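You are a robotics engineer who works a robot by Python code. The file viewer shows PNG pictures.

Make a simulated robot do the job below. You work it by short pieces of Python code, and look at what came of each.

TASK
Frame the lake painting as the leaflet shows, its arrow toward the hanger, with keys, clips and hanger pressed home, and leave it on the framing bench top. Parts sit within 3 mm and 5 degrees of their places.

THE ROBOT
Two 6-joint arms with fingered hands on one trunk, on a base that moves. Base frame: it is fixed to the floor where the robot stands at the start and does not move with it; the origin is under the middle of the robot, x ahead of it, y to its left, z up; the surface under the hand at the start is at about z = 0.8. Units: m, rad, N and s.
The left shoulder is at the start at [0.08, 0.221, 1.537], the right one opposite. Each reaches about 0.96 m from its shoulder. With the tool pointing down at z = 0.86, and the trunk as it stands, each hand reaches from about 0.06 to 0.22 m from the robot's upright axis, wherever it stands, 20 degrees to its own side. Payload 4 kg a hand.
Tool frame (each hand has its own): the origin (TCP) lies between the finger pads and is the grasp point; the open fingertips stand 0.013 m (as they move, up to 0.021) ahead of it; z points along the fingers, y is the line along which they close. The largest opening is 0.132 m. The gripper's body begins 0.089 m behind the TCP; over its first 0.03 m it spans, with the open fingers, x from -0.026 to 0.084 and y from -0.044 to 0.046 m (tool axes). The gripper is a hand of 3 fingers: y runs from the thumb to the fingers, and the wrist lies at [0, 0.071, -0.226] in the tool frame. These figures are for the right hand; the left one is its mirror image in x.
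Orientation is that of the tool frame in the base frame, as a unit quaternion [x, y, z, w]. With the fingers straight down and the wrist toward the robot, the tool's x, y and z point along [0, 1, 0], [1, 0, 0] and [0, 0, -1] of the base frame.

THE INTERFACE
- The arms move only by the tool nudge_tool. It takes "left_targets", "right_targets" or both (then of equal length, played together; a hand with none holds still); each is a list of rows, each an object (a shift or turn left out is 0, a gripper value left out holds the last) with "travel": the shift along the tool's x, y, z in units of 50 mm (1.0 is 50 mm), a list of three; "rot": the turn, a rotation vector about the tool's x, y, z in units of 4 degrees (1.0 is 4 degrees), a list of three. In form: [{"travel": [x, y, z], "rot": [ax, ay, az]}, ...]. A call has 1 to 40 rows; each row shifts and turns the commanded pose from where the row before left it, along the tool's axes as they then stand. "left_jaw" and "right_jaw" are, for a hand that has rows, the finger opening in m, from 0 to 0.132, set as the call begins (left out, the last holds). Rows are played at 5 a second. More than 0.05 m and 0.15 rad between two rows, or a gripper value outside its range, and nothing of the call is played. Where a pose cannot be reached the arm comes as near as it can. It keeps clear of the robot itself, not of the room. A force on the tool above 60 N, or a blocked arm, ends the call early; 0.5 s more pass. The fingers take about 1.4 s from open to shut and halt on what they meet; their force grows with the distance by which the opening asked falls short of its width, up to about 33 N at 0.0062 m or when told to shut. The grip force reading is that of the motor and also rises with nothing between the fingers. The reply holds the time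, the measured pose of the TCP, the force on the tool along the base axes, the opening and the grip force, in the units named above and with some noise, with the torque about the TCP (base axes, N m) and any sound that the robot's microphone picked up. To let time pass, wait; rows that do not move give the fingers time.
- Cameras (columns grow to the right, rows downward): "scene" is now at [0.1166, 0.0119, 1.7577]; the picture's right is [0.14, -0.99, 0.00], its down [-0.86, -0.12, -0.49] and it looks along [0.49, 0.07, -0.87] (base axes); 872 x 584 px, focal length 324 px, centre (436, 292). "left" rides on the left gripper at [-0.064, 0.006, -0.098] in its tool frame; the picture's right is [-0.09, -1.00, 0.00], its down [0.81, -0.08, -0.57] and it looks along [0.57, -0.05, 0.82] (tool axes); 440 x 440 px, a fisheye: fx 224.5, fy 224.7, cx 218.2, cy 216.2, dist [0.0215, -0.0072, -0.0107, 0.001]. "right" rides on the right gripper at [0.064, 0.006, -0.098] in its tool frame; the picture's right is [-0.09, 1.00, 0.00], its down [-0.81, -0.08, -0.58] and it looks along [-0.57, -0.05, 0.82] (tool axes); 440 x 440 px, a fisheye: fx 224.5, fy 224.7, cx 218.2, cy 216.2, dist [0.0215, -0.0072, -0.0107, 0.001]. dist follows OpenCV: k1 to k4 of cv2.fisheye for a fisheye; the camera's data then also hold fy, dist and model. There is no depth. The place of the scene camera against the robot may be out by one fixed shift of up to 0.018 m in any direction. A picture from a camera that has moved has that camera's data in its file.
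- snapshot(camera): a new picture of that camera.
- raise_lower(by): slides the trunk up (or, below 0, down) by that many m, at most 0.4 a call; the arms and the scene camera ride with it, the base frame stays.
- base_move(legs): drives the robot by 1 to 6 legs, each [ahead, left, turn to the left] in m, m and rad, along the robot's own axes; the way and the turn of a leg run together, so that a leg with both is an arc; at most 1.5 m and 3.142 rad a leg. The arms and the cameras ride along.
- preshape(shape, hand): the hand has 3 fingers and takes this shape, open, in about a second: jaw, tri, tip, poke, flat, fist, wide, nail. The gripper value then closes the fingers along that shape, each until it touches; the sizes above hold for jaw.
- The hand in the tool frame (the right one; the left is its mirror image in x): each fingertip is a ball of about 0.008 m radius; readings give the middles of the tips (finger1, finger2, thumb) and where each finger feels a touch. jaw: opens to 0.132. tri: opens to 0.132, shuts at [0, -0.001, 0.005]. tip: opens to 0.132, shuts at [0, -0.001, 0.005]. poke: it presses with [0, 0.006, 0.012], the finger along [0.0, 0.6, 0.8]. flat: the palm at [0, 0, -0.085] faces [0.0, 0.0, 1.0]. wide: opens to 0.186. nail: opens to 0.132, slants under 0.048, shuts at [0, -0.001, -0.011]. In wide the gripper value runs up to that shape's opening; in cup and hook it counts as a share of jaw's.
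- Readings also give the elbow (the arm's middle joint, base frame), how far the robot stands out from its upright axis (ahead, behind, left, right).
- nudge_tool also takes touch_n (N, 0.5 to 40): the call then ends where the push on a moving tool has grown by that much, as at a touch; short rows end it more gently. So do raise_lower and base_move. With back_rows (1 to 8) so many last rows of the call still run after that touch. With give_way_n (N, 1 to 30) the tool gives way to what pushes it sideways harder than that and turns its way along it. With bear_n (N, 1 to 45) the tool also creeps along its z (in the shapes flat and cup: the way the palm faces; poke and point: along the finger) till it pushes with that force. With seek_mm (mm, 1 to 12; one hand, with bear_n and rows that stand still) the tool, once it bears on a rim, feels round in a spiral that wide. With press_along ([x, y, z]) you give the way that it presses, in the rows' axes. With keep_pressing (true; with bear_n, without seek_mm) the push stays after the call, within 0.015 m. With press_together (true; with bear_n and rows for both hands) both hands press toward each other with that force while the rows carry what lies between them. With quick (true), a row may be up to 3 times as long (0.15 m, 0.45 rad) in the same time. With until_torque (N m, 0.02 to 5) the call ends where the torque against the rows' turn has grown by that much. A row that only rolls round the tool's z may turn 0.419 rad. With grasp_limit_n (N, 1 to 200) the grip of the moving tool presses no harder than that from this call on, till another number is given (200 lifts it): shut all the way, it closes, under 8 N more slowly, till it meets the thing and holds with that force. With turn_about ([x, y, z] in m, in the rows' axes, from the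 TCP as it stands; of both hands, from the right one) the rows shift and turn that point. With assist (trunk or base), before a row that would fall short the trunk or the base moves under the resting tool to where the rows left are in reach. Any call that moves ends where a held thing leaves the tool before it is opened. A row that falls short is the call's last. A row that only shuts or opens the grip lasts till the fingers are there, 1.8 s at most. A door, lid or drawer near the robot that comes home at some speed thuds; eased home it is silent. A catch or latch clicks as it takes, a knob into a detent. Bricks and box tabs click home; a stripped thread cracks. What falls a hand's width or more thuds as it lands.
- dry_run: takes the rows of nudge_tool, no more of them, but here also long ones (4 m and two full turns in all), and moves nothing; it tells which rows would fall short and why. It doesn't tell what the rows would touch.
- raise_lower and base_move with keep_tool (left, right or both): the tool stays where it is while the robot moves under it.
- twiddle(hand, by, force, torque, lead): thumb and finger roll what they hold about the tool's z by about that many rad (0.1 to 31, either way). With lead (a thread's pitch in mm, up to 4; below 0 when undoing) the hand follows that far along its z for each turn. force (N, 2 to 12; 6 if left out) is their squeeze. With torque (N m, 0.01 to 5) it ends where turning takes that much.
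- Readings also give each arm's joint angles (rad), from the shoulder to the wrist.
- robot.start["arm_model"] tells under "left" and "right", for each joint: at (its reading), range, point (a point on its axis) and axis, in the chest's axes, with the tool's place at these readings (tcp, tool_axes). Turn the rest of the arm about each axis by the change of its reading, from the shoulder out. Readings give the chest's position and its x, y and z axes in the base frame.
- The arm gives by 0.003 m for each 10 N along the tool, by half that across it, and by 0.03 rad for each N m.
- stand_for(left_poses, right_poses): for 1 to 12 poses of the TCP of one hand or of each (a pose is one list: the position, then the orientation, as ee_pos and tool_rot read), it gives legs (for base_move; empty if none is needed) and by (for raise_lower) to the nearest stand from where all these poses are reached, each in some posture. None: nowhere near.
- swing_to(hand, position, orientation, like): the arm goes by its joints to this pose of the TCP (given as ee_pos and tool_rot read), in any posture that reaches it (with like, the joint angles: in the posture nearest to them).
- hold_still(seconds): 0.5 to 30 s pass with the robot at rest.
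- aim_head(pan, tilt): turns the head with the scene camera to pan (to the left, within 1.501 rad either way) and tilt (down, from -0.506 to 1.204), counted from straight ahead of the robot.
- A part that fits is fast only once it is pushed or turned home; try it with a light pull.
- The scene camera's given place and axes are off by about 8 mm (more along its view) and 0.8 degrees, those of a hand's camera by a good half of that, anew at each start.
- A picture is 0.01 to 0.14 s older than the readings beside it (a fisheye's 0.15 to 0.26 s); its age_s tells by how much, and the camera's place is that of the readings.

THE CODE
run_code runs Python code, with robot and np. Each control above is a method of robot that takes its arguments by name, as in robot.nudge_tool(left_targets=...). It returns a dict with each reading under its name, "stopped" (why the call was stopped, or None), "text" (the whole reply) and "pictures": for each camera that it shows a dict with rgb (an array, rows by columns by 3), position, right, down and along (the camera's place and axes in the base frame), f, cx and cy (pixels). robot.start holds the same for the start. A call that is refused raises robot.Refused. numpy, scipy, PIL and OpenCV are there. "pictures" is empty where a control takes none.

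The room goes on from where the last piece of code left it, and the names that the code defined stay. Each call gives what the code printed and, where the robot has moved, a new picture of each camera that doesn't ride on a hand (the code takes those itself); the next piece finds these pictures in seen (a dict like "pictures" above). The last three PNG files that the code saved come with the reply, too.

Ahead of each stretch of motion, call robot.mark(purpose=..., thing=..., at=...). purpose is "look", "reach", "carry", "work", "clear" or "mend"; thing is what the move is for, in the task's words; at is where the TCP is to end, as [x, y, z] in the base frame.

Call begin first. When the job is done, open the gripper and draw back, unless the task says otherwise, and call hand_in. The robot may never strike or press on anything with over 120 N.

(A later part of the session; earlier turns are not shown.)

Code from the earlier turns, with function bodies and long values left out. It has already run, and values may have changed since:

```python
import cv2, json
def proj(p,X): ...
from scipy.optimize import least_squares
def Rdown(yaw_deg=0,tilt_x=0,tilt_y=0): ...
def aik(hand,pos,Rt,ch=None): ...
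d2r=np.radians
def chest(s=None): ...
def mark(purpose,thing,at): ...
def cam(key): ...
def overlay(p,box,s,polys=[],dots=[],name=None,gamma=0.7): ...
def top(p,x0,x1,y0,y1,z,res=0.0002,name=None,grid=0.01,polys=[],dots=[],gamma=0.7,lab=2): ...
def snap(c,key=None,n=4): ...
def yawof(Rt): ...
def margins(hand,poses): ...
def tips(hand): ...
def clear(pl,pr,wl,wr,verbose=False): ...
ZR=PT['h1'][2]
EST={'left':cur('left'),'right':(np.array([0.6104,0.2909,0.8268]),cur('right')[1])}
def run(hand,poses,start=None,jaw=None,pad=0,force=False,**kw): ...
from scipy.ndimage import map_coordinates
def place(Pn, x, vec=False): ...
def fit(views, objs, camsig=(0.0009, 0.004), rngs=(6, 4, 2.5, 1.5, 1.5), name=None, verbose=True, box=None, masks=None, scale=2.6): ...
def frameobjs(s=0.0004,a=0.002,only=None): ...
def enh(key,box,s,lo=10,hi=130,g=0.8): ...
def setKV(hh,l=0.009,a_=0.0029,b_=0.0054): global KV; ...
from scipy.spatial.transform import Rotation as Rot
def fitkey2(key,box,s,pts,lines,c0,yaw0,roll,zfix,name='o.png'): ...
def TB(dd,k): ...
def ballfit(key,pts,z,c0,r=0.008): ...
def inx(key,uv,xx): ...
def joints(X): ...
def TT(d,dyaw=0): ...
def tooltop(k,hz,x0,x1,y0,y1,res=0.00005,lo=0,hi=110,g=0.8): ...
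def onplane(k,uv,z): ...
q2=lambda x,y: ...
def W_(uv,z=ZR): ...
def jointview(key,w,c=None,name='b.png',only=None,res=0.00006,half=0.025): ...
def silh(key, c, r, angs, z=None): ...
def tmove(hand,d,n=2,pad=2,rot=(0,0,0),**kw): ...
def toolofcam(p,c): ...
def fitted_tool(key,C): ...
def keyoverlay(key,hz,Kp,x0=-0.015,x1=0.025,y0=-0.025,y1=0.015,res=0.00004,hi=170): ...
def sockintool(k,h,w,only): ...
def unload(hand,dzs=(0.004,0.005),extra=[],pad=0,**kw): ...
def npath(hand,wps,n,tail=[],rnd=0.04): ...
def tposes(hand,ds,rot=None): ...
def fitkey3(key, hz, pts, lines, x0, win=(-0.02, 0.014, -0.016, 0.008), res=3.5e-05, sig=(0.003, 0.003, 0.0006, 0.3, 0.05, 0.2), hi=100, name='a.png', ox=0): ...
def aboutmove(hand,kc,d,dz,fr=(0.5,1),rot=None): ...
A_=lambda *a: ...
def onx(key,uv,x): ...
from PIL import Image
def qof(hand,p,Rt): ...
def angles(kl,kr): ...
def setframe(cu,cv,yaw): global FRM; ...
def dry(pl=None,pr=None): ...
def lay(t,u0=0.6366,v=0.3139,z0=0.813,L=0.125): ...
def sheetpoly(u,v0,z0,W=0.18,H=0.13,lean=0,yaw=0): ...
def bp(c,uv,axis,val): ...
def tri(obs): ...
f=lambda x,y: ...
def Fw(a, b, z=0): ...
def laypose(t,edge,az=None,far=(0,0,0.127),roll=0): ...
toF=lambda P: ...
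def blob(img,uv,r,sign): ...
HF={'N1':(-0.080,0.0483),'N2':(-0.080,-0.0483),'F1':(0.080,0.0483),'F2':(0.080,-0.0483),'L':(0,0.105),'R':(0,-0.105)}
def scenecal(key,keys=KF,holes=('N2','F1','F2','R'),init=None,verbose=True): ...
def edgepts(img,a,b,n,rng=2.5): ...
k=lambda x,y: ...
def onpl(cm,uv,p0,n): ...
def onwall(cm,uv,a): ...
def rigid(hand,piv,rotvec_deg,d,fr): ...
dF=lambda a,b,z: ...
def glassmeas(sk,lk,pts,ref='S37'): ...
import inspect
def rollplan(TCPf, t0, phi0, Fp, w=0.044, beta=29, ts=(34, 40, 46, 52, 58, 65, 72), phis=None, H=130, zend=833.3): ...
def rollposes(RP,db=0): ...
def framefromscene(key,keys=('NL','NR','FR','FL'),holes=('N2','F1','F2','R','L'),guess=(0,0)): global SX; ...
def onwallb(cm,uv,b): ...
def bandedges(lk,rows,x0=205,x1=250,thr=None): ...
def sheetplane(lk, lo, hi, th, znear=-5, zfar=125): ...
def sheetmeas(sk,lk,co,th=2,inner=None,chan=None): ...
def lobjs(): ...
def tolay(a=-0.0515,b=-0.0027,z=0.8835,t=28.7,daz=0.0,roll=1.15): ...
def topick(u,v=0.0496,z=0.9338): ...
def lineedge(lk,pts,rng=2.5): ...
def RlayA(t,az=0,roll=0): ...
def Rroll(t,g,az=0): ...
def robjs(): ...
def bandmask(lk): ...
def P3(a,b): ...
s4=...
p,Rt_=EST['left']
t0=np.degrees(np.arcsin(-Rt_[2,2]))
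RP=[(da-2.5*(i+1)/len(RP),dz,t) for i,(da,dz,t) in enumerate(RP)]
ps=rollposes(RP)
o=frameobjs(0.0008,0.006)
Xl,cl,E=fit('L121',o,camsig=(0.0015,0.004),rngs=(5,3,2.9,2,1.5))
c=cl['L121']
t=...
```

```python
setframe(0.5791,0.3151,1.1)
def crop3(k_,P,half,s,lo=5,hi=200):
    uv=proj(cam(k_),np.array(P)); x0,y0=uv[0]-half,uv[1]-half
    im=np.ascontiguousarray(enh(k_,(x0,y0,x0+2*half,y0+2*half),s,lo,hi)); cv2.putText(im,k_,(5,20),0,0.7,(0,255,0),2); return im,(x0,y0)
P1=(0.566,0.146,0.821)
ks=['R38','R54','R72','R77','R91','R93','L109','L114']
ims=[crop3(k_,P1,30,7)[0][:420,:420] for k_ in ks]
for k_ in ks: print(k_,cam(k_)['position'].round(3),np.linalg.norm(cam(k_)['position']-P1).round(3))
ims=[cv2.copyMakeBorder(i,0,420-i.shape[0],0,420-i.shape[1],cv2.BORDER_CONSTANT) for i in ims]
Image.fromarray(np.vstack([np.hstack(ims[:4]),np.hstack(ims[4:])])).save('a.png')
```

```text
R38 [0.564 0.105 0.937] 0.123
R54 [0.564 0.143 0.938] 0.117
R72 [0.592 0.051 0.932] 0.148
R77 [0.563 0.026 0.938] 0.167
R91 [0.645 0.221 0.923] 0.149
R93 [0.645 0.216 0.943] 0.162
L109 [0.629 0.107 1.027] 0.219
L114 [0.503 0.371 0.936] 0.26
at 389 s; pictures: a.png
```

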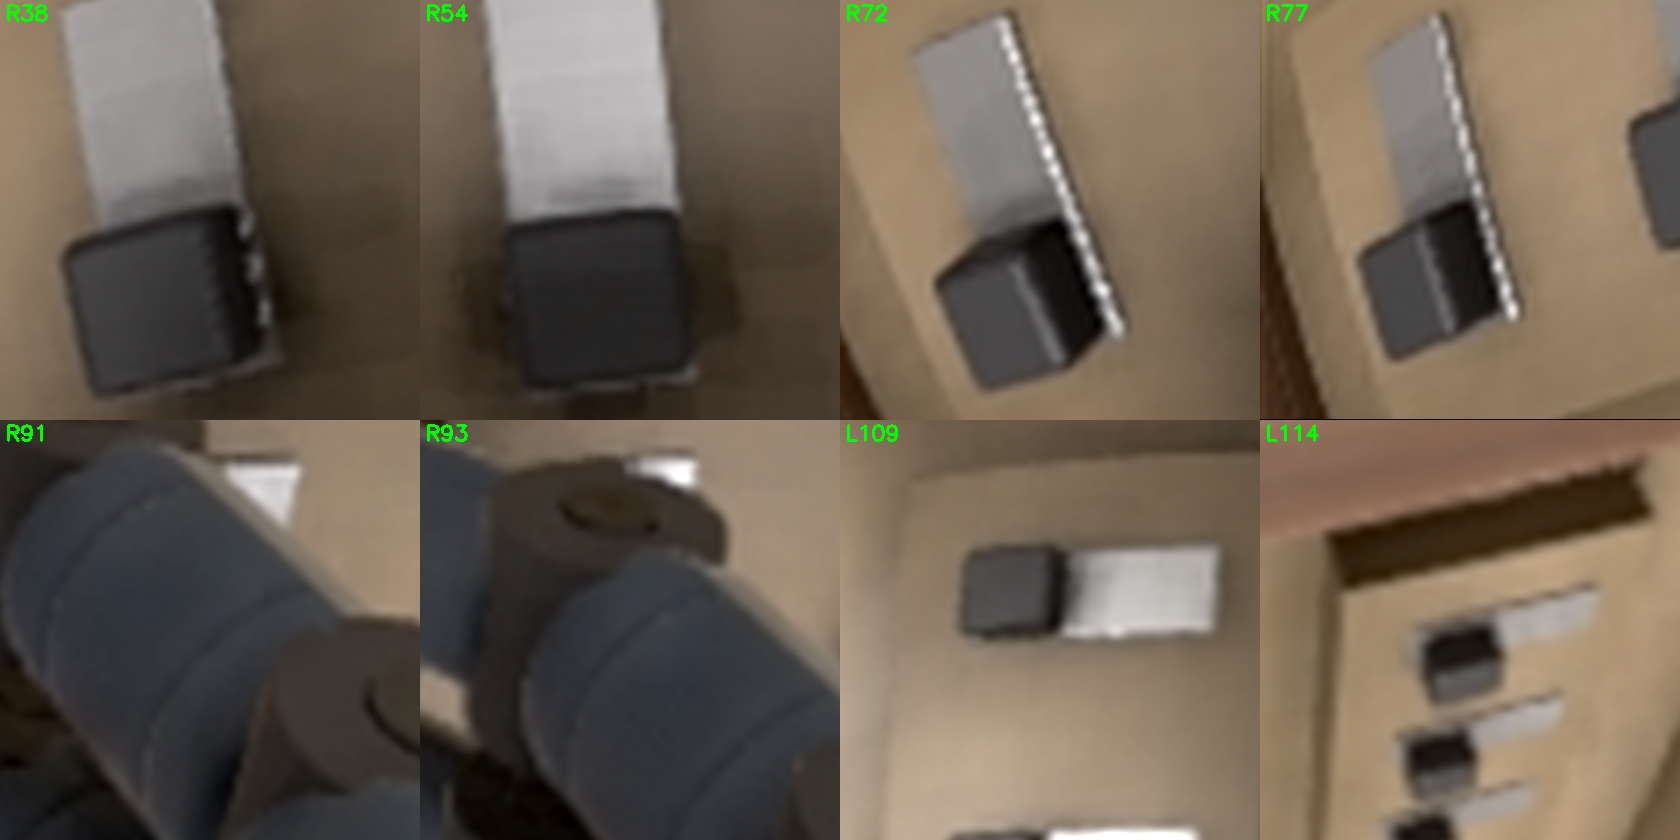

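```python
CV=[0.146,0.108,0.070,0.032,-0.006,-0.044]
def mg(hand,p,yaw,dz=0):
    c,C=chest(); o=aik(hand,np.array(p),Rdown(yaw),ch=(c+[0,0,dz],C))
    o=[(m,q) for m,q in o if q[5]<0]
    return ('%5.2f(%4.1f)'%(o[0][0],o[0][1][6])) if o else '    --     '
for dz in(0,0.05):
  for hand in('left','right'):
    print(hand,'trunk',dz,'  yaw -180,-90,0,90')
    for i,v in enumerate(CV): print(' clip',i+1,[mg(hand,(0.561,v,0.832),y,dz) for y in(-180,-90,0,90)])
    for h in HF: print(' ',h.ljust(5),[mg(hand,Fw(*HF[h],0.84),y+1,dz) for y in(-180,-90,0,90)],[mg(hand,Fw(*HF[h],0.88),y+1,dz)[:5] for y in(-180,-90,0,90)])
    print(' hang ',[mg(hand,(0.50,-0.027,0.832),y,dz) for y in(-180,-90,0,90)],[mg(hand,Fw(-0.036,0,0.84),y+1,dz) for y in(-180,-90,0,90)])
```

```text
left trunk 0   yaw -180,-90,0,90
 clip 1 [' 0.64(-2.2)', ' 0.14(-0.8)', ' 0.07( 0.6)', ' 0.60( 1.9)']
 clip 2 [' 0.55(-2.1)', ' 0.17(-0.7)', ' 0.14( 0.7)', ' 0.53( 2.0)']
 clip 3 [' 0.45(-2.0)', ' 0.08(-0.7)', ' 0.08( 0.7)', ' 0.45( 2.0)']
 clip 4 [' 0.34(-2.0)', '    --     ', '    --     ', ' 0.36( 2.1)']
 clip 5 [' 0.22(-1.9)', '    --     ', '    --     ', ' 0.26( 2.1)']
 clip 6 [' 0.10(-1.8)', '    --     ', '    --     ', ' 0.16( 2.1)']
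  N1    [' 0.28(-2.7)', ' 0.21(-1.2)', '-0.18( 0.2)', ' 0.48( 1.5)'] [' 0.24', ' 0.11', '-0.30', ' 0.39']
  N2    [' 0.69(-2.3)', ' 0.07(-1.0)', '-0.12( 0.5)', ' 0.69( 1.8)'] [' 0.63', '-0.03', '-0.23', ' 0.60']
  F1    [' 0.10(-2.9)', ' 0.35(-1.3)', '-0.03( 0.1)', ' 0.49( 1.5)'] [' 0.08', ' 0.25', '-0.17', ' 0.42']
  F2    [' 0.41(-2.6)', ' 0.28(-1.1)', ' 0.05( 0.3)', ' 0.46( 1.6)'] [' 0.36', ' 0.18', '-0.10', ' 0.56']
  L     ['-0.10(-3.1)', ' 0.35(-1.4)', '-0.16( 0.0)', ' 0.38( 1.4)'] ['-0.10', ' 0.26', '-0.28', ' 0.29']
  R     [' 0.67(-2.3)', ' 0.14(-0.9)', '-0.02( 0.5)', ' 0.67( 1.8)'] [' 0.61', ' 0.03', '-0.14', ' 0.65']
 hang  [' 0.26(-1.8)', '    --     ', '    --     ', ' 0.35( 2.3)'] [' 0.42(-2.6)', ' 0.17(-1.1)', '-0.14( 0.3)', ' 0.57( 1.6)']
right trunk 0   yaw -180,-90,0,90
 clip 1 [' 0.56(-2.4)', ' 0.67( 1.7)', '-0.07( 0.4)', ' 0.16(-1.0)']
 clip 2 [' 0.44(-2.6)', ' 0.61( 1.6)', '-0.10( 0.3)', ' 0.20(-1.1)']
 clip 3 [' 0.29(-2.7)', ' 0.54( 1.6)', '-0.12( 0.2)', ' 0.24(-1.2)']
 clip 4 [' 0.12(-2.9)', ' 0.47( 1.5)', '-0.14( 0.1)', ' 0.29(-1.3)']
 clip 5 ['-0.07(-3.1)', ' 0.40( 1.4)', '-0.15( 0.0)', ' 0.35(-1.3)']
 clip 6 ['-0.01( 3.0)', ' 0.33( 1.3)', '-0.14(-0.1)', ' 0.42(-1.4)']
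  N1    [' 0.52(-1.9)', ' 0.57( 2.2)', ' 0.18( 0.8)', ' 0.11(-0.6)'] [' 0.66', ' 0.71', ' 0.05', '-0.03']
  N2    [' 0.79(-2.1)', ' 0.78( 2.0)', ' 0.01( 0.7)', ' 0.03(-0.8)'] [' 0.80', ' 0.78', '-0.10', '-0.08']
  F1    [' 0.15(-2.1)', ' 0.11( 1.8)', '    --     ', '    --     '] [' 0.27', ' 0.23', '    -', '    -']
  F2    [' 0.38(-2.3)', ' 0.29( 1.8)', '    --     ', ' 0.00(-0.8)'] [' 0.52', ' 0.42', ' 0.03', ' 0.12']
  L     [' 0.18(-1.9)', ' 0.21( 2.1)', '    --     ', '    --     '] [' 0.30', ' 0.34', '    -', '    -']
  R     [' 0.66(-2.3)', ' 0.63( 1.8)', '-0.01( 0.5)', ' 0.15(-0.9)'] [' 0.60', ' 0.65', '-0.13', ' 0.04']
 hang  ['-0.08( 3.1)', ' 0.34( 1.3)', '-0.17(-0.0)', ' 0.37(-1.3)'] [' 0.57(-2.1)', ' 0.56( 2.0)', ' 0.12( 0.7)', ' 0.13(-0.7)']
left trunk 0.05   yaw -180,-90,0,90
 clip 1 [' 0.45(-2.1)', ' 0.12(-0.7)', ' 0.08( 0.5)', ' 0.41( 1.8)']
 clip 2 [' 0.36(-2.0)', ' 0.02(-0.6)', ' 0.00( 0.5)', ' 0.34( 1.9)']
 clip 3 [' 0.27(-1.9)', '    --     ', '    --     ', ' 0.27( 1.9)']
 clip 4 [' 0.16(-1.8)', '    --     ', '    --     ', ' 0.18( 1.9)']
 clip 5 [' 0.05(-1.7)', '    --     ', '    --     ', ' 0.09( 1.9)']
 clip 6 ['    --     ', '    --     ', '    --     ', '    --     ']
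  N1    [' 0.34(-2.7)', ' 0.33(-1.1)', '-0.03( 0.2)', ' 0.59( 1.4)'] [' 0.29', ' 0.23', '-0.15', ' 0.50']
  N2    [' 0.78(-2.2)', ' 0.20(-0.9)', ' 0.03( 0.5)', ' 0.75( 1.7)'] [' 0.71', ' 0.10', '-0.09', ' 0.71']
  F1    [' 0.14(-2.9)', ' 0.24(-1.1)', ' 0.05( 0.1)', ' 0.31( 1.4)'] [' 0.11', ' 0.38', ' 0.01', ' 0.45']
  F2    [' 0.43(-2.5)', ' 0.11(-1.0)', '    --     ', ' 0.28( 1.5)'] [' 0.43', ' 0.25', ' 0.10', ' 0.42']
  L     ['-0.09(-3.1)', ' 0.47(-1.3)', ' 0.01( 0.0)', ' 0.50( 1.3)'] ['-0.10', ' 0.37', '-0.13', ' 0.40']
  R     [' 0.56(-2.2)', ' 0.24(-0.9)', ' 0.16( 0.5)', ' 0.48( 1.7)'] [' 0.69', ' 0.17', ' 0.01', ' 0.63']
 hang  [' 0.09(-1.6)', '    --     ', '    --     ', ' 0.17( 2.1)'] [' 0.49(-2.5)', ' 0.30(-1.0)', ' 0.01( 0.3)', ' 0.66( 1.5)']
right trunk 0.05   yaw -180,-90,0,90
 clip 1 [' 0.65(-2.3)', ' 0.54( 1.6)', ' 0.10( 0.4)', ' 0.30(-0.9)']
 clip 2 [' 0.52(-2.5)', ' 0.57( 1.5)', ' 0.07( 0.3)', ' 0.33(-1.0)']
 clip 3 [' 0.35(-2.7)', ' 0.58( 1.5)', ' 0.04( 0.2)', ' 0.37(-1.1)']
 clip 4 [' 0.16(-2.8)', ' 0.58( 1.4)', ' 0.03( 0.1)', ' 0.42(-1.2)']
 clip 5 ['-0.06(-3.1)', ' 0.52( 1.3)', ' 0.02( 0.0)', ' 0.47(-1.2)']
 clip 6 [' 0.01( 3.0)', ' 0.46( 1.2)', ' 0.02(-0.1)', ' 0.54(-1.3)']
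  N1    [' 0.34(-1.8)', ' 0.38( 2.1)', ' 0.03( 0.7)', '    --     '] [' 0.48', ' 0.53', ' 0.17', ' 0.12']
  N2    [' 0.59(-2.0)', ' 0.58( 1.9)', ' 0.17( 0.6)', ' 0.19(-0.7)'] [' 0.75', ' 0.74', ' 0.04', ' 0.06']
  F1    ['    --     ', '    --     ', '    --     ', '    --     '] [' 0.12', ' 0.08', '    -', '    -']
  F2    [' 0.21(-2.2)', ' 0.12( 1.6)', '    --     ', '    --     '] [' 0.35', ' 0.26', '    -', '    -']
  L     [' 0.02(-1.6)', ' 0.05( 1.8)', '    --     ', '    --     '] [' 0.15', ' 0.18', '    -', '    -']
  R     [' 0.53(-2.2)', ' 0.45( 1.7)', ' 0.13( 0.4)', ' 0.21(-0.8)'] [' 0.68', ' 0.60', ' 0.03', ' 0.18']
 hang  ['-0.08( 3.1)', ' 0.45( 1.2)', '-0.02(-0.0)', ' 0.49(-1.3)'] [' 0.38(-2.0)', ' 0.38( 1.9)', ' 0.03( 0.6)', ' 0.04(-0.6)']
at 389 s; pictures: none, as the robot has not moved
```

```python
def clipmodel(w,h,pw,pt,lb,lf):
    # origin: pin axis at the plate's underside; x along the tongue
    hd=np.array([[sx*w/2,sy*w/2,z] for z in(pt,h) for sx,sy in((1,1),(1,-1),(-1,-1),(-1,1))])
    pl=np.array([[x,sy*pw/2,z] for z in(0,pt) for x,sy in((lf,1),(lf,-1),(-lb,-1),(-lb,1))]); return hd,pl
def hull_pts(c,P,n=40):
    from scipy.spatial import ConvexHull
    uv=proj(c,P); H=ConvexHull(uv).vertices; return uv[H]
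def render_clip(c,pose6,dims,box,ss=4):
    hd,pl=clipmodel(*dims); x0,y0,x1,y1=box; W_,H_=(x1-x0)*ss,(y1-y0)*ss; out=[]
    for P in(hd,pl):
        m=np.zeros((H_,W_),np.uint8); q=(hull_pts(c,place(P,pose6))-[x0,y0]+0.5)*ss-0.5
        cv2.fillConvexPoly(m,np.round(q*256).astype(np.int32),255,cv2.LINE_AA,8); out.append(m)
    return out
def darkcontour(k_,P,half=22,frac=0.5):
    c=cam(k_); uv=proj(c,np.array(P)); x0,y0=uv-half; s=6
    M=np.array([[1/s,0,x0],[0,1/s,y0]]); t=cv2.warpAffine(c['rgb'].astype(np.float32),M,(2*half*s,2*half*s),flags=cv2.INTER_CUBIC|cv2.WARP_INVERSE_MAP)
    return t,(x0,y0,s)
# radial edge search around the dark head
def headedge(k_,P,c=None,nang=48,rmax=26):
    c=c or cam(k_); uv=proj(c,np.array(P)); img=c['rgb'].astype(float)[...,0]; out=[]
    for a in np.arange(nang)*2*np.pi/nang:
        d=np.array([np.cos(a),np.sin(a)]); r=np.arange(2,rmax,0.1); pts=uv+r[:,None]*d; pr_=map_coordinates(img,[pts[:,1],pts[:,0]],order=3,mode='nearest'); G=pr_[10:]-pr_[:-10]
        pk=np.where((G[1:-1]>G[:-2])&(G[1:-1]>=G[2:])&(G[1:-1]>max(12,0.45*G.max())))[0]
        if len(pk): out.append(uv+r[pk[0]+6]*d)
    return np.array(out)
def polydist(poly,pts):
    a=poly; b=np.roll(poly,-1,0); t=b-a; n=np.c_[t[:,1],-t[:,0]]; n/=np.linalg.norm(n,axis=1)[:,None]
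    if ((poly.mean(0)-a[0])@n[0])>0: n=-n
    return ((pts[:,None,:]-a[None])*n[None]).sum(2).max(1)
V=['R38','R54','R72','R77']; ZS=0.8165
ED={k_:headedge(k_,(0.561,0.149,0.823)) for k_ in V}
def f(z):
    r=[]
    for i,k_ in enumerate(V):
        hd,_=clipmodel(z[0],z[1],0.012,0.0012,0.006,0.024); P=place(hd,[z[2]+z[5+2*i],z[3]+z[6+2*i],ZS,z[4],0,0]); r.append(polydist(hull_pts(cam(k_),P),ED[k_]))
    return np.r_[np.concatenate(r),z[5:]/0.001]
sol=least_squares(f,np.r_[0.012,0.009,0.561,0.149,0,np.zeros(8)],x_scale=1e-3,loss='soft_l1',f_scale=0.4); z=sol.x; print(z.round(5),np.degrees(z[4]))
ims=[]
for i,k_ in enumerate(V):
    hd,pl=clipmodel(z[0],z[1],0.012,0.0012,0.0065,0.024); x6=[z[2]+z[5+2*i],z[3]+z[6+2*i],ZS,z[4],0,0]; uv=proj(cam(k_),np.array([0.568,0.149,0.82])); b=(int(uv[0])-40,int(uv[1])-45,int(uv[0])+40,int(uv[1])+45)
    ims.append(overlay(cam(k_),b,5.5,polys=[hull_pts(cam(k_),place(P,x6)) for P in(hd,pl)]+[proj(cam(k_),place(hd[4:],x6))],dots=[ED[k_]]))
Image.fromarray(np.hstack([i[:495,:440] for i in ims])).save('a.png')
```

```text
[ 0.012   0.0084  0.5602  0.152   0.019   0.0001 -0.0011 -0.0001 -0.0034 -0.0016  0.0013  0.0012  0.0023] 1.085920003248238
at 389 s; pictures: a.png
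```

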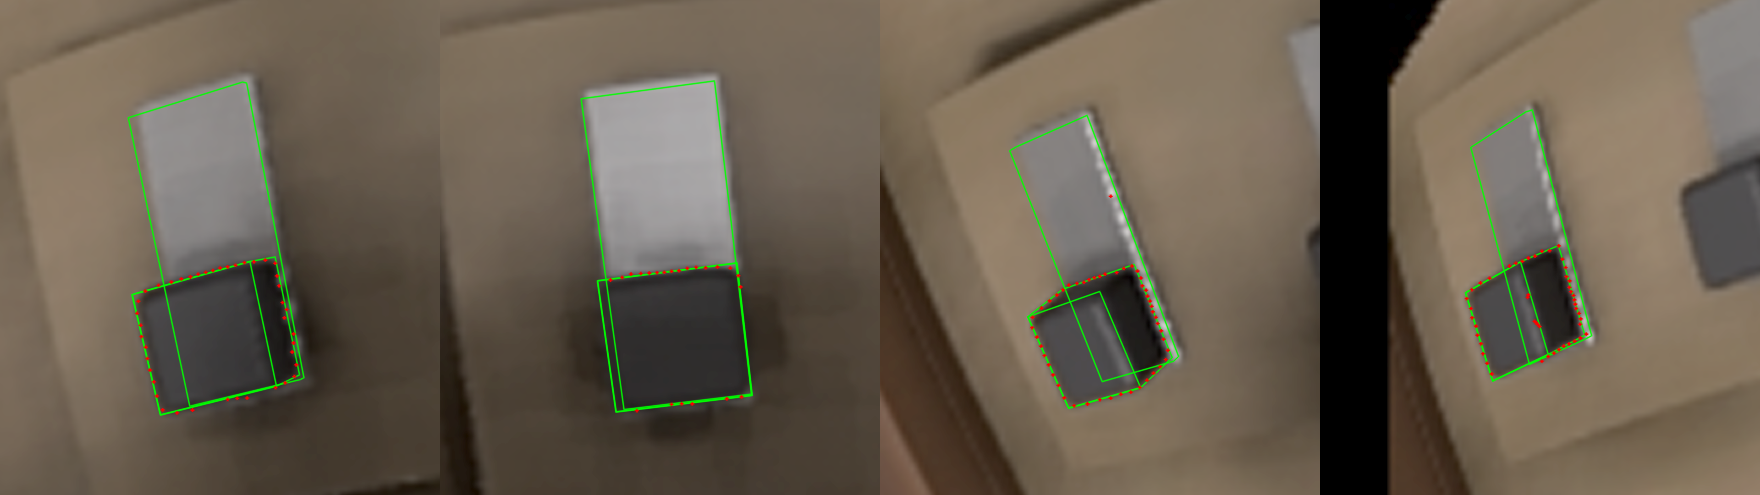

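```python
V=['R38','R54','R72','R77','R89']
ED={k_:headedge(k_,(0.561,0.1488,0.827),rmax=26 if k_!='R89' else 12) for k_ in V}
def f(z):
    r=[]
    for i,k_ in enumerate(V):
        hd,_=clipmodel(z[0],z[1],0.012,0.0012,0.006,0.024); P=place(hd,[z[2]+z[6+2*i],z[3]+z[7+2*i],z[5],z[4],0,0]); r.append(polydist(hull_pts(cam(k_),P),ED[k_]))
    return np.r_[np.concatenate(r),z[6:]/0.001]
sol=least_squares(f,np.r_[0.012,0.009,0.561,0.149,0,0.82,np.zeros(10)],x_scale=1e-3,loss='soft_l1',f_scale=0.4); z=sol.x; print(z.round(5),np.degrees(z[4]))
# left camera, low side views: strip and clip heights
ims=[]
for k_ in('L114','L108','L109','L110'):
    c=cam(k_); ps_=[]
    for v in (0.149,0.1105,0.072,0.0335):
        hd,pl=clipmodel(z[0],z[1],0.0115,0.0012,0.0062,0.024); ps_+=[hull_pts(c,place(P,[z[2],v,z[5],0,0,0])) for P in(hd,pl)]
    uv=proj(c,np.array([0.567,0.10,0.822])); b=(int(uv[0])-32,int(uv[1])-60,int(uv[0])+32,int(uv[1])+60); ims.append(overlay(c,b,7,polys=ps_))
Image.fromarray(np.hstack([cv2.copyMakeBorder(i,0,840-i.shape[0],0,0,cv2.BORDER_CONSTANT) for i in ims])).save('a.png')
```

```text
[ 0.0115  0.008   0.5606  0.1487  0.0123  0.8219 -0.0001  0.0001 -0.0004 -0.0002 -0.0005 -0.0001  0.0008  0.0001  0.001   0.0001] 0.7026873732166232
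at 389 s; pictures: a.png
```

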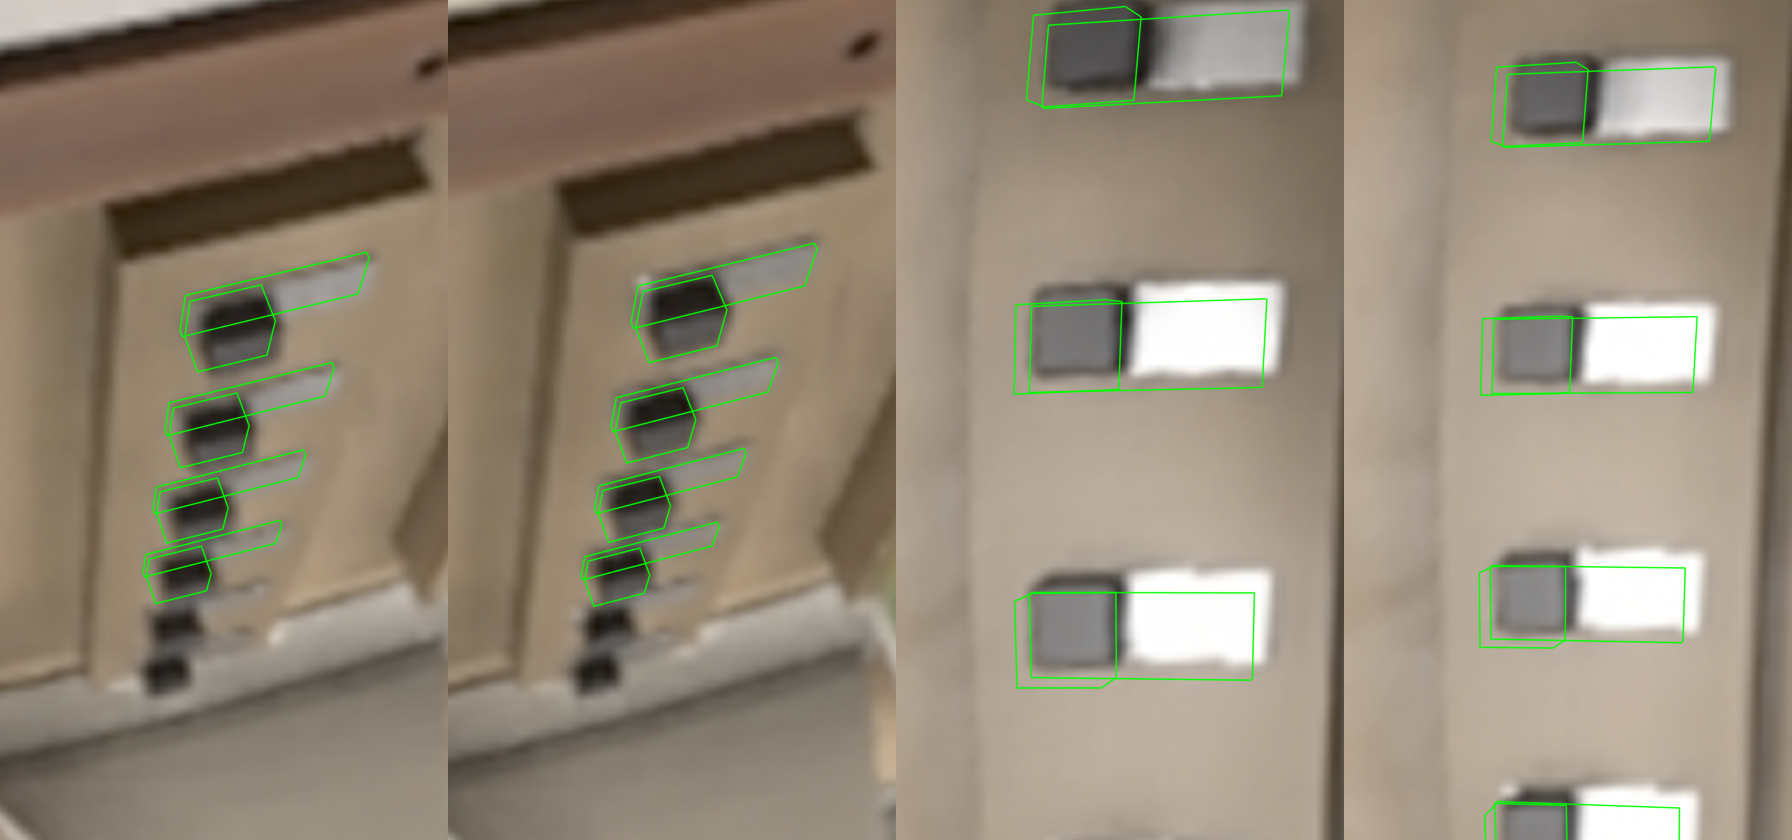

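```python
ZS=0.8215; CV=[0.1495-0.0381*i for i in range(6)]; TURN={'N1':0,'N2':0,'R':90,'L':-90,'F1':180,'F2':180}
def mg2(hand,p,yaw,dz=0):
    c,C=chest(); o=aik(hand,np.array(p),Rdown(yaw,-2),ch=(c+[0,0,dz],C)); o=[(m,q) for m,q in o if q[5]<0]
    return ('%5.2f(%4.1f)'%(o[0][0],o[0][1][6])) if o else '    --     '
for dz in(0,0.04,0.07):
  for hand,y0,nm in(('left',116.3,'near'),('left',-116.3,'far'),('right',-116.3,'near'),('right',116.3,'far')):
    print('dz',dz,hand,nm,'pick',' '.join(mg2(hand,(0.561,v,0.837),y0,dz) for v in CV))
    print('      ',' '.join(h+':'+mg2(hand,Fw(*HF[h],0.84),y0+TURN[h]+1,dz)+'/'+mg2(hand,Fw(*HF[h],0.865),y0+TURN[h]+1,dz)[:5] for h in HF))
```

```text
dz 0 left near pick  0.52( 2.5)  0.43( 2.6)  0.35( 2.6)  0.29( 2.7)  0.23( 2.8)  0.18( 2.8)
       N1: 0.76( 1.9)/ 0.68 N2: 0.74( 2.3)/ 0.70 F1: 0.16(-0.9)/ 0.09 F2: 0.14(-0.7)/ 0.05 L:-0.08( 0.5)/-0.15 R: 0.67(-1.9)/ 0.69
dz 0 left far pick  0.33(-1.2)  0.33(-1.2)  0.22(-1.1)  0.10(-1.0)     --          --     
       N1: 0.50(-1.5)/ 0.44 N2: 0.33(-1.3)/ 0.27 F1: 0.28( 1.1)/ 0.22 F2: 0.35( 1.3)/ 0.35 L: 0.52( 2.5)/ 0.48 R:-0.07( 0.1)/-0.15
dz 0 right near pick  0.79( 2.2)  0.87( 2.1)  0.83( 2.0)  0.76( 1.9)  0.69( 1.8)  0.62( 1.7)
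       N1: 0.17( 2.8)/ 0.15 N2: 0.39( 2.6)/ 0.36 F1:    --     /    - F2:    --     / 0.03 L: 0.07(-1.5)/ 0.14 R: 0.15( 0.9)/ 0.08
dz 0 right far pick  0.40(-1.4)  0.45(-1.5)  0.50(-1.5)  0.57(-1.6)  0.63(-1.7)  0.70(-1.8)
       N1: 0.26(-1.0)/ 0.19 N2: 0.24(-1.2)/ 0.18 F1:    --     / 0.07 F2: 0.18( 1.4)/ 0.26 L:    --     /    - R:-0.02(-3.0)/-0.02
dz 0.04 left near pick  0.53( 2.4)  0.46( 2.5)  0.38( 2.6)  0.29( 2.7)  0.19( 2.7)  0.08( 2.8)
       N1: 0.86( 1.9)/ 0.81 N2: 0.80( 2.2)/ 0.76 F1: 0.20(-0.8)/ 0.21 F2: 0.08(-0.6)/ 0.17 L: 0.04( 0.4)/-0.04 R: 0.52(-1.8)/ 0.61
dz 0.04 left far pick  0.29(-1.1)  0.19(-1.1)  0.09(-1.0)     --          --          --     
       N1: 0.59(-1.5)/ 0.53 N2: 0.43(-1.3)/ 0.37 F1: 0.26( 1.1)/ 0.32 F2: 0.22( 1.2)/ 0.30 L: 0.58( 2.4)/ 0.54 R: 0.08( 0.1)/-0.01
dz 0.04 right near pick  0.67( 2.1)  0.70( 2.0)  0.72( 1.9)  0.73( 1.8)  0.72( 1.7)  0.70( 1.6)
       N1: 0.21( 2.8)/ 0.18 N2: 0.44( 2.6)/ 0.40 F1:    --     /    - F2:    --     /    - L:    --     / 0.02 R: 0.26( 0.9)/ 0.20
dz 0.04 right far pick  0.50(-1.3)  0.55(-1.4)  0.60(-1.5)  0.66(-1.6)  0.71(-1.6)  0.72(-1.7)
       N1: 0.13(-0.9)/ 0.22 N2: 0.35(-1.1)/ 0.28 F1:    --     /    - F2: 0.05( 1.3)/ 0.13 L:    --     /    - R:-0.00(-3.0)/-0.01
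dz 0.07 left near pick  0.42( 2.4)  0.35( 2.4)  0.27( 2.5)  0.18( 2.6)  0.08( 2.6)     --     
       N1: 0.78( 1.8)/ 0.86 N2: 0.73( 2.1)/ 0.81 F1: 0.10(-0.8)/ 0.19 F2:    --     / 0.07 L: 0.14( 0.4)/ 0.06 R: 0.40(-1.7)/ 0.50
dz 0.07 left far pick  0.18(-1.1)  0.09(-1.0)     --          --          --          --     
       N1: 0.66(-1.4)/ 0.60 N2: 0.50(-1.2)/ 0.44 F1: 0.15( 1.0)/ 0.24 F2: 0.11( 1.1)/ 0.20 L: 0.63( 2.4)/ 0.58 R: 0.10( 0.1)/ 0.10
dz 0.07 right near pick  0.55( 2.1)  0.58( 2.0)  0.60( 1.9)  0.60( 1.8)  0.60( 1.7)  0.58( 1.6)
       N1: 0.24( 2.8)/ 0.21 N2: 0.49( 2.5)/ 0.45 F1:    --     /    - F2:    --     /    - L:    --     /    - R: 0.15( 0.8)/ 0.24
dz 0.07 right far pick  0.40(-1.3)  0.46(-1.3)  0.51(-1.4)  0.55(-1.5)  0.58(-1.6)  0.60(-1.7)
       N1: 0.03(-0.8)/ 0.12 N2: 0.30(-1.0)/ 0.36 F1:    --     /    - F2:    --     / 0.03 L:    --     /    - R: 0.01(-3.0)/ 0.00
at 389 s; pictures: none, as the robot has not moved
```

```python
def Rl(yaw,lean,az):  # tool down at this yaw, fingers leaning away from the shoulder by lean
    ax=np.array([-np.sin(d2r(az)),np.cos(d2r(az)),0]); return Rot.from_rotvec(-ax*d2r(lean)).as_matrix()@Rdown(yaw,-2)
def turnpath(hand,pts,y0,y1,n,lean0=0,want=0.12,R0=None,ease=True):
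    # pts: polyline of TCP points; yaw runs y0->y1; leans just as much as the wrist needs
    pts=np.array(pts); seg=np.r_[0,np.cumsum(np.linalg.norm(np.diff(pts,axis=0),axis=1))]; S=np.linspace(0,1,n+1)
    from scipy.interpolate import PchipInterpolator
    P=PchipInterpolator(seg/seg[-1],pts)(S); Y=y0+(y1-y0)*S
    sh=np.array([0.217,0.42 if hand=='left' else -0.017]); AZ=np.degrees(np.arctan2(P[:,1]-sh[1],P[:,0]-sh[0])); L=np.zeros(n+1)
    for i in range(n+1):
        for l in np.arange(0,31,1.0):
            o=[m for m,q in aik(hand,P[i],Rl(Y[i],l,AZ[i])) if q[5]<0]; L[i]=l
            if o and o[0]>=want: break
    L[0]=lean0; L[-1]=0
    for it in range(3):
        Lm=L.copy(); Lm[1:-1]=np.maximum(L[1:-1],0.5*(L[:-2]+L[2:])); L=Lm
    for i in range(1,n): L[i]=max(L[i],lean0-3.0*i)
    print('lean',L.round(0))
    return [(P[i],Rl(Y[i],L[i],AZ[i])) for i in range(1,n+1)]
def maxstep(hand,ps):
    q=[EST[hand]]+list(ps); return round(max(Rot.from_matrix(a[1]@b[1].T).magnitude() for a,b in zip(q[1:],q)),3),round(max(np.linalg.norm(a[0]-b[0]) for a,b in zip(q[1:],q)),3)
PC={'left_far':np.array([0.006,-0.0003,0.007]),'left_near':np.array([-0.006,-0.0003,0.007]),'right_near':np.array([0.006,-0.0003,0.007]),'right_far':np.array([-0.006,-0.0003,0.007])}
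def overclip(cfg,uv,yaw,z):
    R_=Rdown(yaw,-2); q=np.r_[uv,0]-R_@PC[cfg]; q[2]=z; return q,R_
g,Rg=overclip('left_far',(0.5617,0.1497),-116,ZS+0.0147+0.022)
p,Rt=EST['left']
ps=turnpath('left',[p,p+[0.002,-0.012,0.022],(0.555,0.22,0.878),g+[0,0.008,0.008],g],1,-116,17,lean0=25)
print(maxstep('left',ps),margins('left',ps),dry(ps)); print(np.array([a[0] for a in ps]).round(3).T)
clear(ps,[EST['right']]*len(ps),0.03,0.028)
```

```text
lean [25. 24. 24. 24. 24. 24. 24. 23. 22. 20. 19. 17. 14. 10.  6.  4.  2.  0.]
(0.17, np.float64(0.013)) (0.128, 0.22) every row is in reach
[[0.539 0.54  0.541 0.543 0.545 0.548 0.55  0.552 0.554 0.555 0.555 0.556 0.556 0.556 0.556 0.556 0.556]
 [0.309 0.304 0.297 0.289 0.279 0.268 0.256 0.245 0.233 0.222 0.211 0.2   0.189 0.179 0.169 0.16  0.152]
 [0.863 0.871 0.874 0.875 0.876 0.877 0.877 0.878 0.878 0.878 0.878 0.877 0.875 0.872 0.869 0.866 0.858]]
clear: arms 0.068 sheetsL 0.024 sheetsR 0.095 leaflet 0.071 lowL 0.840 lowR 0.850
at 389 s; pictures: scene
```

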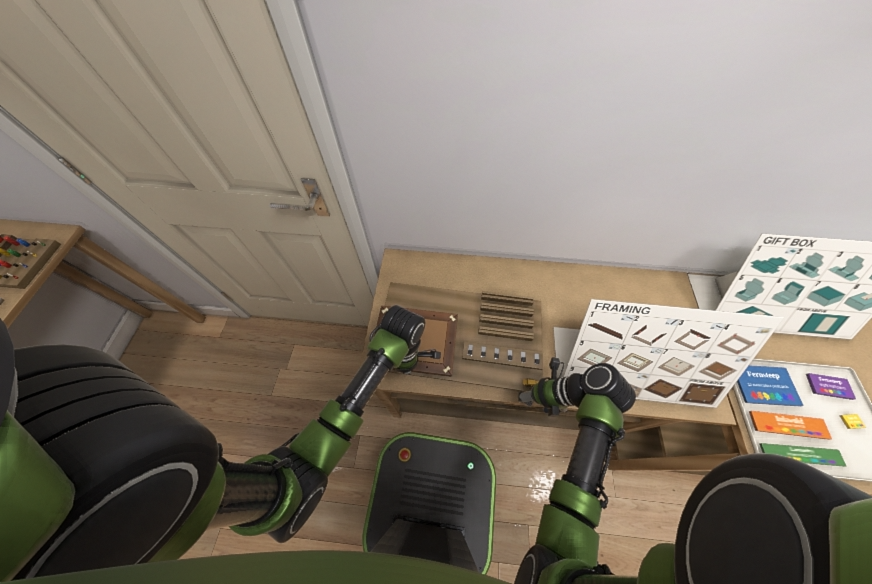

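```python
import inspect
c=snap('scene','S59')
Image.fromarray(c['rgb']).save('s59.png')
uv=proj(c,np.array([0.58,0.15,0.82]))
print(uv)
Image.fromarray(enh('S59',(uv[0]-120,uv[1]-70,uv[0]+120,uv[1]+70),5,0,230,0.9)).save('s59z.png')
```

```text
[472.6651 349.5727]
at 389 s; pictures: s59.png, s59z.png
```

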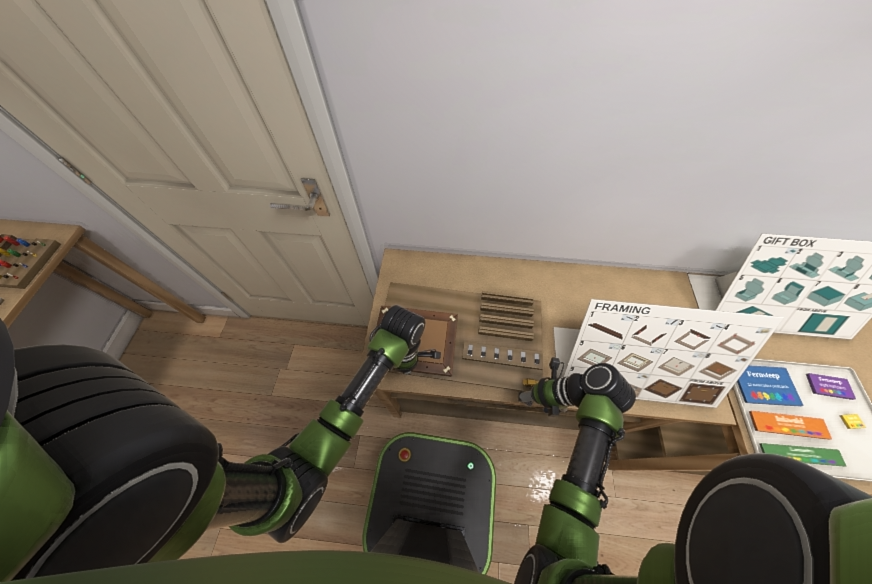

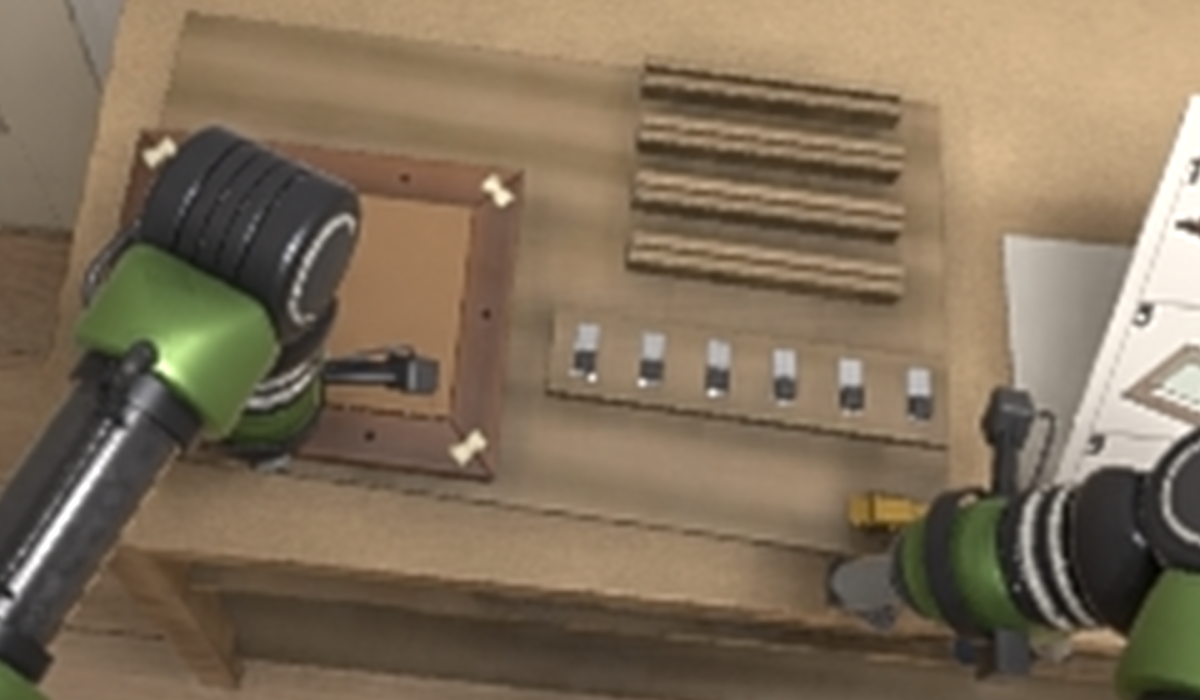

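```python
p,Rt=EST['left']; print(p,yawof(Rt))
g,Rg=overclip('left_far',(0.5617,0.1497),-116,ZS+0.0147+0.022)
ps=turnpath('left',[p,p+[0.002,-0.012,0.022],(0.555,0.22,0.878),g+[0,0.008,0.008],g],1,-116,21,lean0=25)
print(maxstep('left',ps),margins('left',ps)); print(dry(ps))
clear(ps,[EST['right']]*len(ps),0.03,0.028)
for a in ps: print(a[0].round(4),round(yawof(a[1]),1))
```

```text
[0.5384 0.3134 0.8507] 0.5195866274970088
lean [25. 24. 24. 24. 24. 24. 24. 24. 24. 23. 22. 21. 20. 18. 16. 13. 10.  7.  4.  2.  1.  0.]
(0.158, np.float64(0.01)) (0.123, 0.2)
every row is in reach
clear: arms 0.068 sheetsL 0.024 sheetsR 0.095 leaflet 0.071 lowL 0.838 lowR 0.850
[0.5389 0.31   0.8604] -3.0
[0.5396 0.3059 0.8688] -9.1
[0.5404 0.301  0.8728] -15.2
[0.5416 0.2951 0.8739] -21.3
[0.5431 0.2881 0.8749] -27.4
[0.5449 0.2801 0.8757] -33.5
[0.5469 0.2715 0.8764] -39.5
[0.5488 0.2623 0.8769] -45.4
[0.5507 0.2529 0.8774] -51.2
[0.5524 0.2434 0.8777] -56.9
[0.5538 0.2341 0.8779] -62.5
[0.5547 0.225  0.878 ] -67.9
[0.5551 0.2165 0.878 ] -73.3
[0.5554 0.2077 0.8775] -78.5
[0.5557 0.1988 0.8765] -83.7
[0.5559 0.1899 0.875 ] -88.8
[0.5561 0.1812 0.8731] -94.1
[0.5562 0.1728 0.8708] -99.5
[0.5563 0.1651 0.8682] -104.9
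[0.5563 0.1582 0.8649] -110.5
[0.5563 0.1523 0.8582] -116.0
at 389 s; pictures: scene
```

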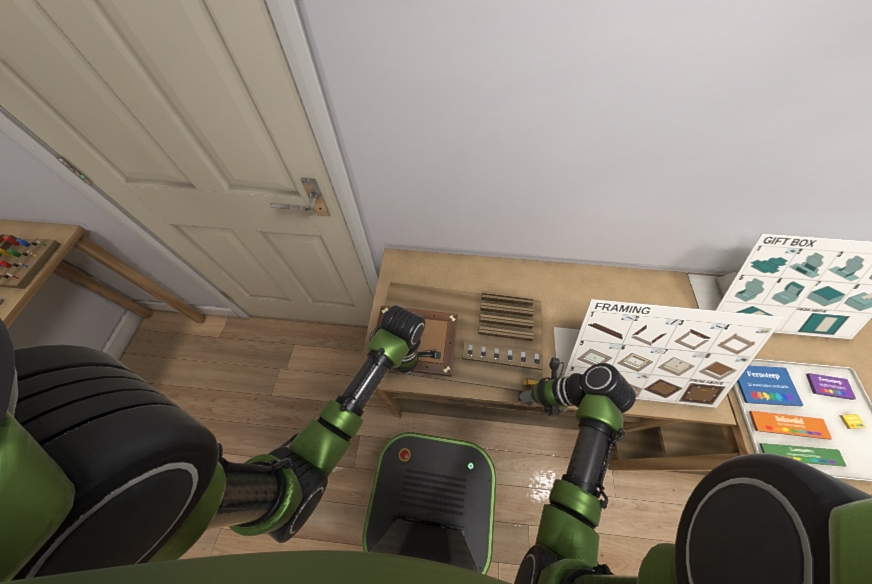

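```python
p,Rt=EST['left']
g,Rg=overclip('left_far',(0.5617,0.1497),-116,ZS+0.0147+0.022)
ps=turnpath('left',[p,p+[0.001,-0.006,0.022],(0.555,0.22,0.878),g+[0,0.008,0.008],g],1,-116,24,lean0=25)
print(maxstep('left',ps))
assert maxstep('left',ps)[0]<0.15
ps[0]=(p+[0,0,0.012],Rot.from_matrix([Rt,ps[0][1]]).mean().as_matrix())
print(maxstep('left',ps))
```

```text
lean [25. 24. 24. 24. 24. 24. 24. 24. 24. 23. 23. 22. 21. 20. 19. 18. 16. 14. 11.  8.  5.  3.  1.  1.  0.]
(0.152, np.float64(0.01))
Traceback (most recent call last):
  File "code313", line 6, in <module>
    assert maxstep('left',ps)[0]<0.15
           ^^^^^^^^^^^^^^^^^^^^^^^^^^
AssertionError
at 389 s; pictures: none, as the robot has not moved
```

```python
from scipy.spatial.transform import Slerp
def resample(hand,ps,astep=0.125,step=0.03,start=None):
    q=[start or EST[hand]]+list(ps)
    c=np.array([max(Rot.from_matrix(a[1]@b[1].T).magnitude()/astep,np.linalg.norm(a[0]-b[0])/step,1e-6) for a,b in zip(q[1:],q)]); s=np.r_[0,np.cumsum(c)]
    n=int(np.ceil(s[-1])); S=np.linspace(0,s[-1],n+1)[1:]; S[-1]=s[-1]
    Rs=Slerp(s,Rot.from_matrix([a[1] for a in q]))(S).as_matrix(); P=np.array([np.interp(S,s,[a[0][i] for a in q]) for i in range(3)]).T
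    return list(zip(P,Rs))
q=[EST['left']]+ps
print([round(Rot.from_matrix(a[1]@b[1].T).magnitude(),3) for a,b in zip(q[1:],q)])
up=[(p+[0,0,0.006],Rt),(p+[0,-0.001,0.014],Rt)]
ps=turnpath('left',[up[-1][0],p+[0.001,-0.012,0.024],(0.555,0.22,0.878),g+[0,0.008,0.008],g],1,-116,21,lean0=25)
ps=resample('left',ps,start=up[-1]); print(len(ps),margins('left',up+ps),maxstep('left',up+ps)); print(dry(up+ps))
```

```text
[0.152, 0.085, 0.085, 0.084, 0.084, 0.084, 0.084, 0.084, 0.084, 0.084, 0.086, 0.086, 0.086, 0.086, 0.088, 0.088, 0.092, 0.1, 0.099, 0.099, 0.092, 0.092, 0.086, 0.086]
lean [25. 24. 24. 24. 24. 24. 24. 24. 24. 23. 22. 21. 20. 18. 16. 13. 10.  7.  4.  2.  1.  0.]
18 (0.123, 0.14) (0.121, np.float64(0.011))
every row is in reach
at 389 s; pictures: scene
```

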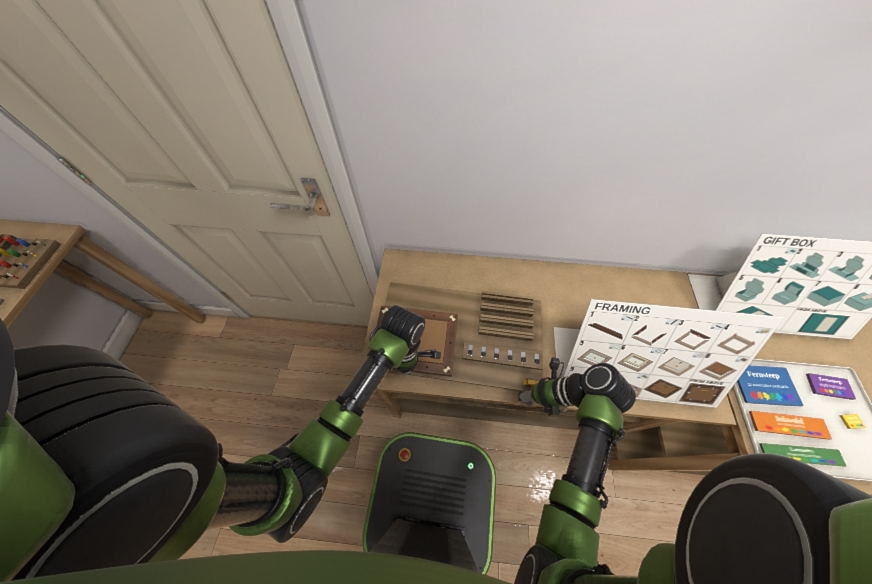

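```python
mark('clear','back board',up[-1][0]); run('left',up)
mark('reach','clip',g); run('left',ps,jaw=0.017,pad=3)
print(tips('left'))
c=snap('left','L122'); Image.fromarray(enh('L122',(0,0,440,440),2.4,0,200,0.8)).save('a.png')
Image.fromarray(tooltop('L122',0.0367-0.008,-0.03,0.04,-0.035,0.035,res=0.00008,hi=200)).save('b.png')
```

```text
t 390.3 stopped None rows 2 margin 0.157
left pos [0.5382 0.3126 0.8631] yaw 0.43 z [ 0.4199  0.0124 -0.9075] F [-0.4 -0.3 -0.2] T [-0.02  0.01  0.02] w 0.0424 g 0.0 q [-0.37 -0.19  1.79  0.09 -1.85  0.4 ]
   fused [0.5382 0.313  0.8638] err mm [-0.2  0.6 -0.9] deg [-0.04  0.07 -0.04]
t 394.7 stopped None rows 21 margin 0.123
left pos [0.557  0.1518 0.8573] yaw -116.05 z [-0.0111 -0.0238 -0.9997] F [-0.9  0.8 -0.3] T [-0.02  0.03  0.  ] w 0.0182 g 0.0 q [-0.82  0.2   1.32 -0.63 -1.75 -1.25]
   fused [0.5571 0.1522 0.8573] err mm [ 0.8 -0.1 -0.9] deg [ 0.41 -0.23 -0.05]
[[-0.0112  0.0167  0.0057]
 [ 0.0117  0.0167  0.0049]
 [ 0.0003 -0.018   0.0038]]
at 395 s; pictures: scene, a.png, b.png
```

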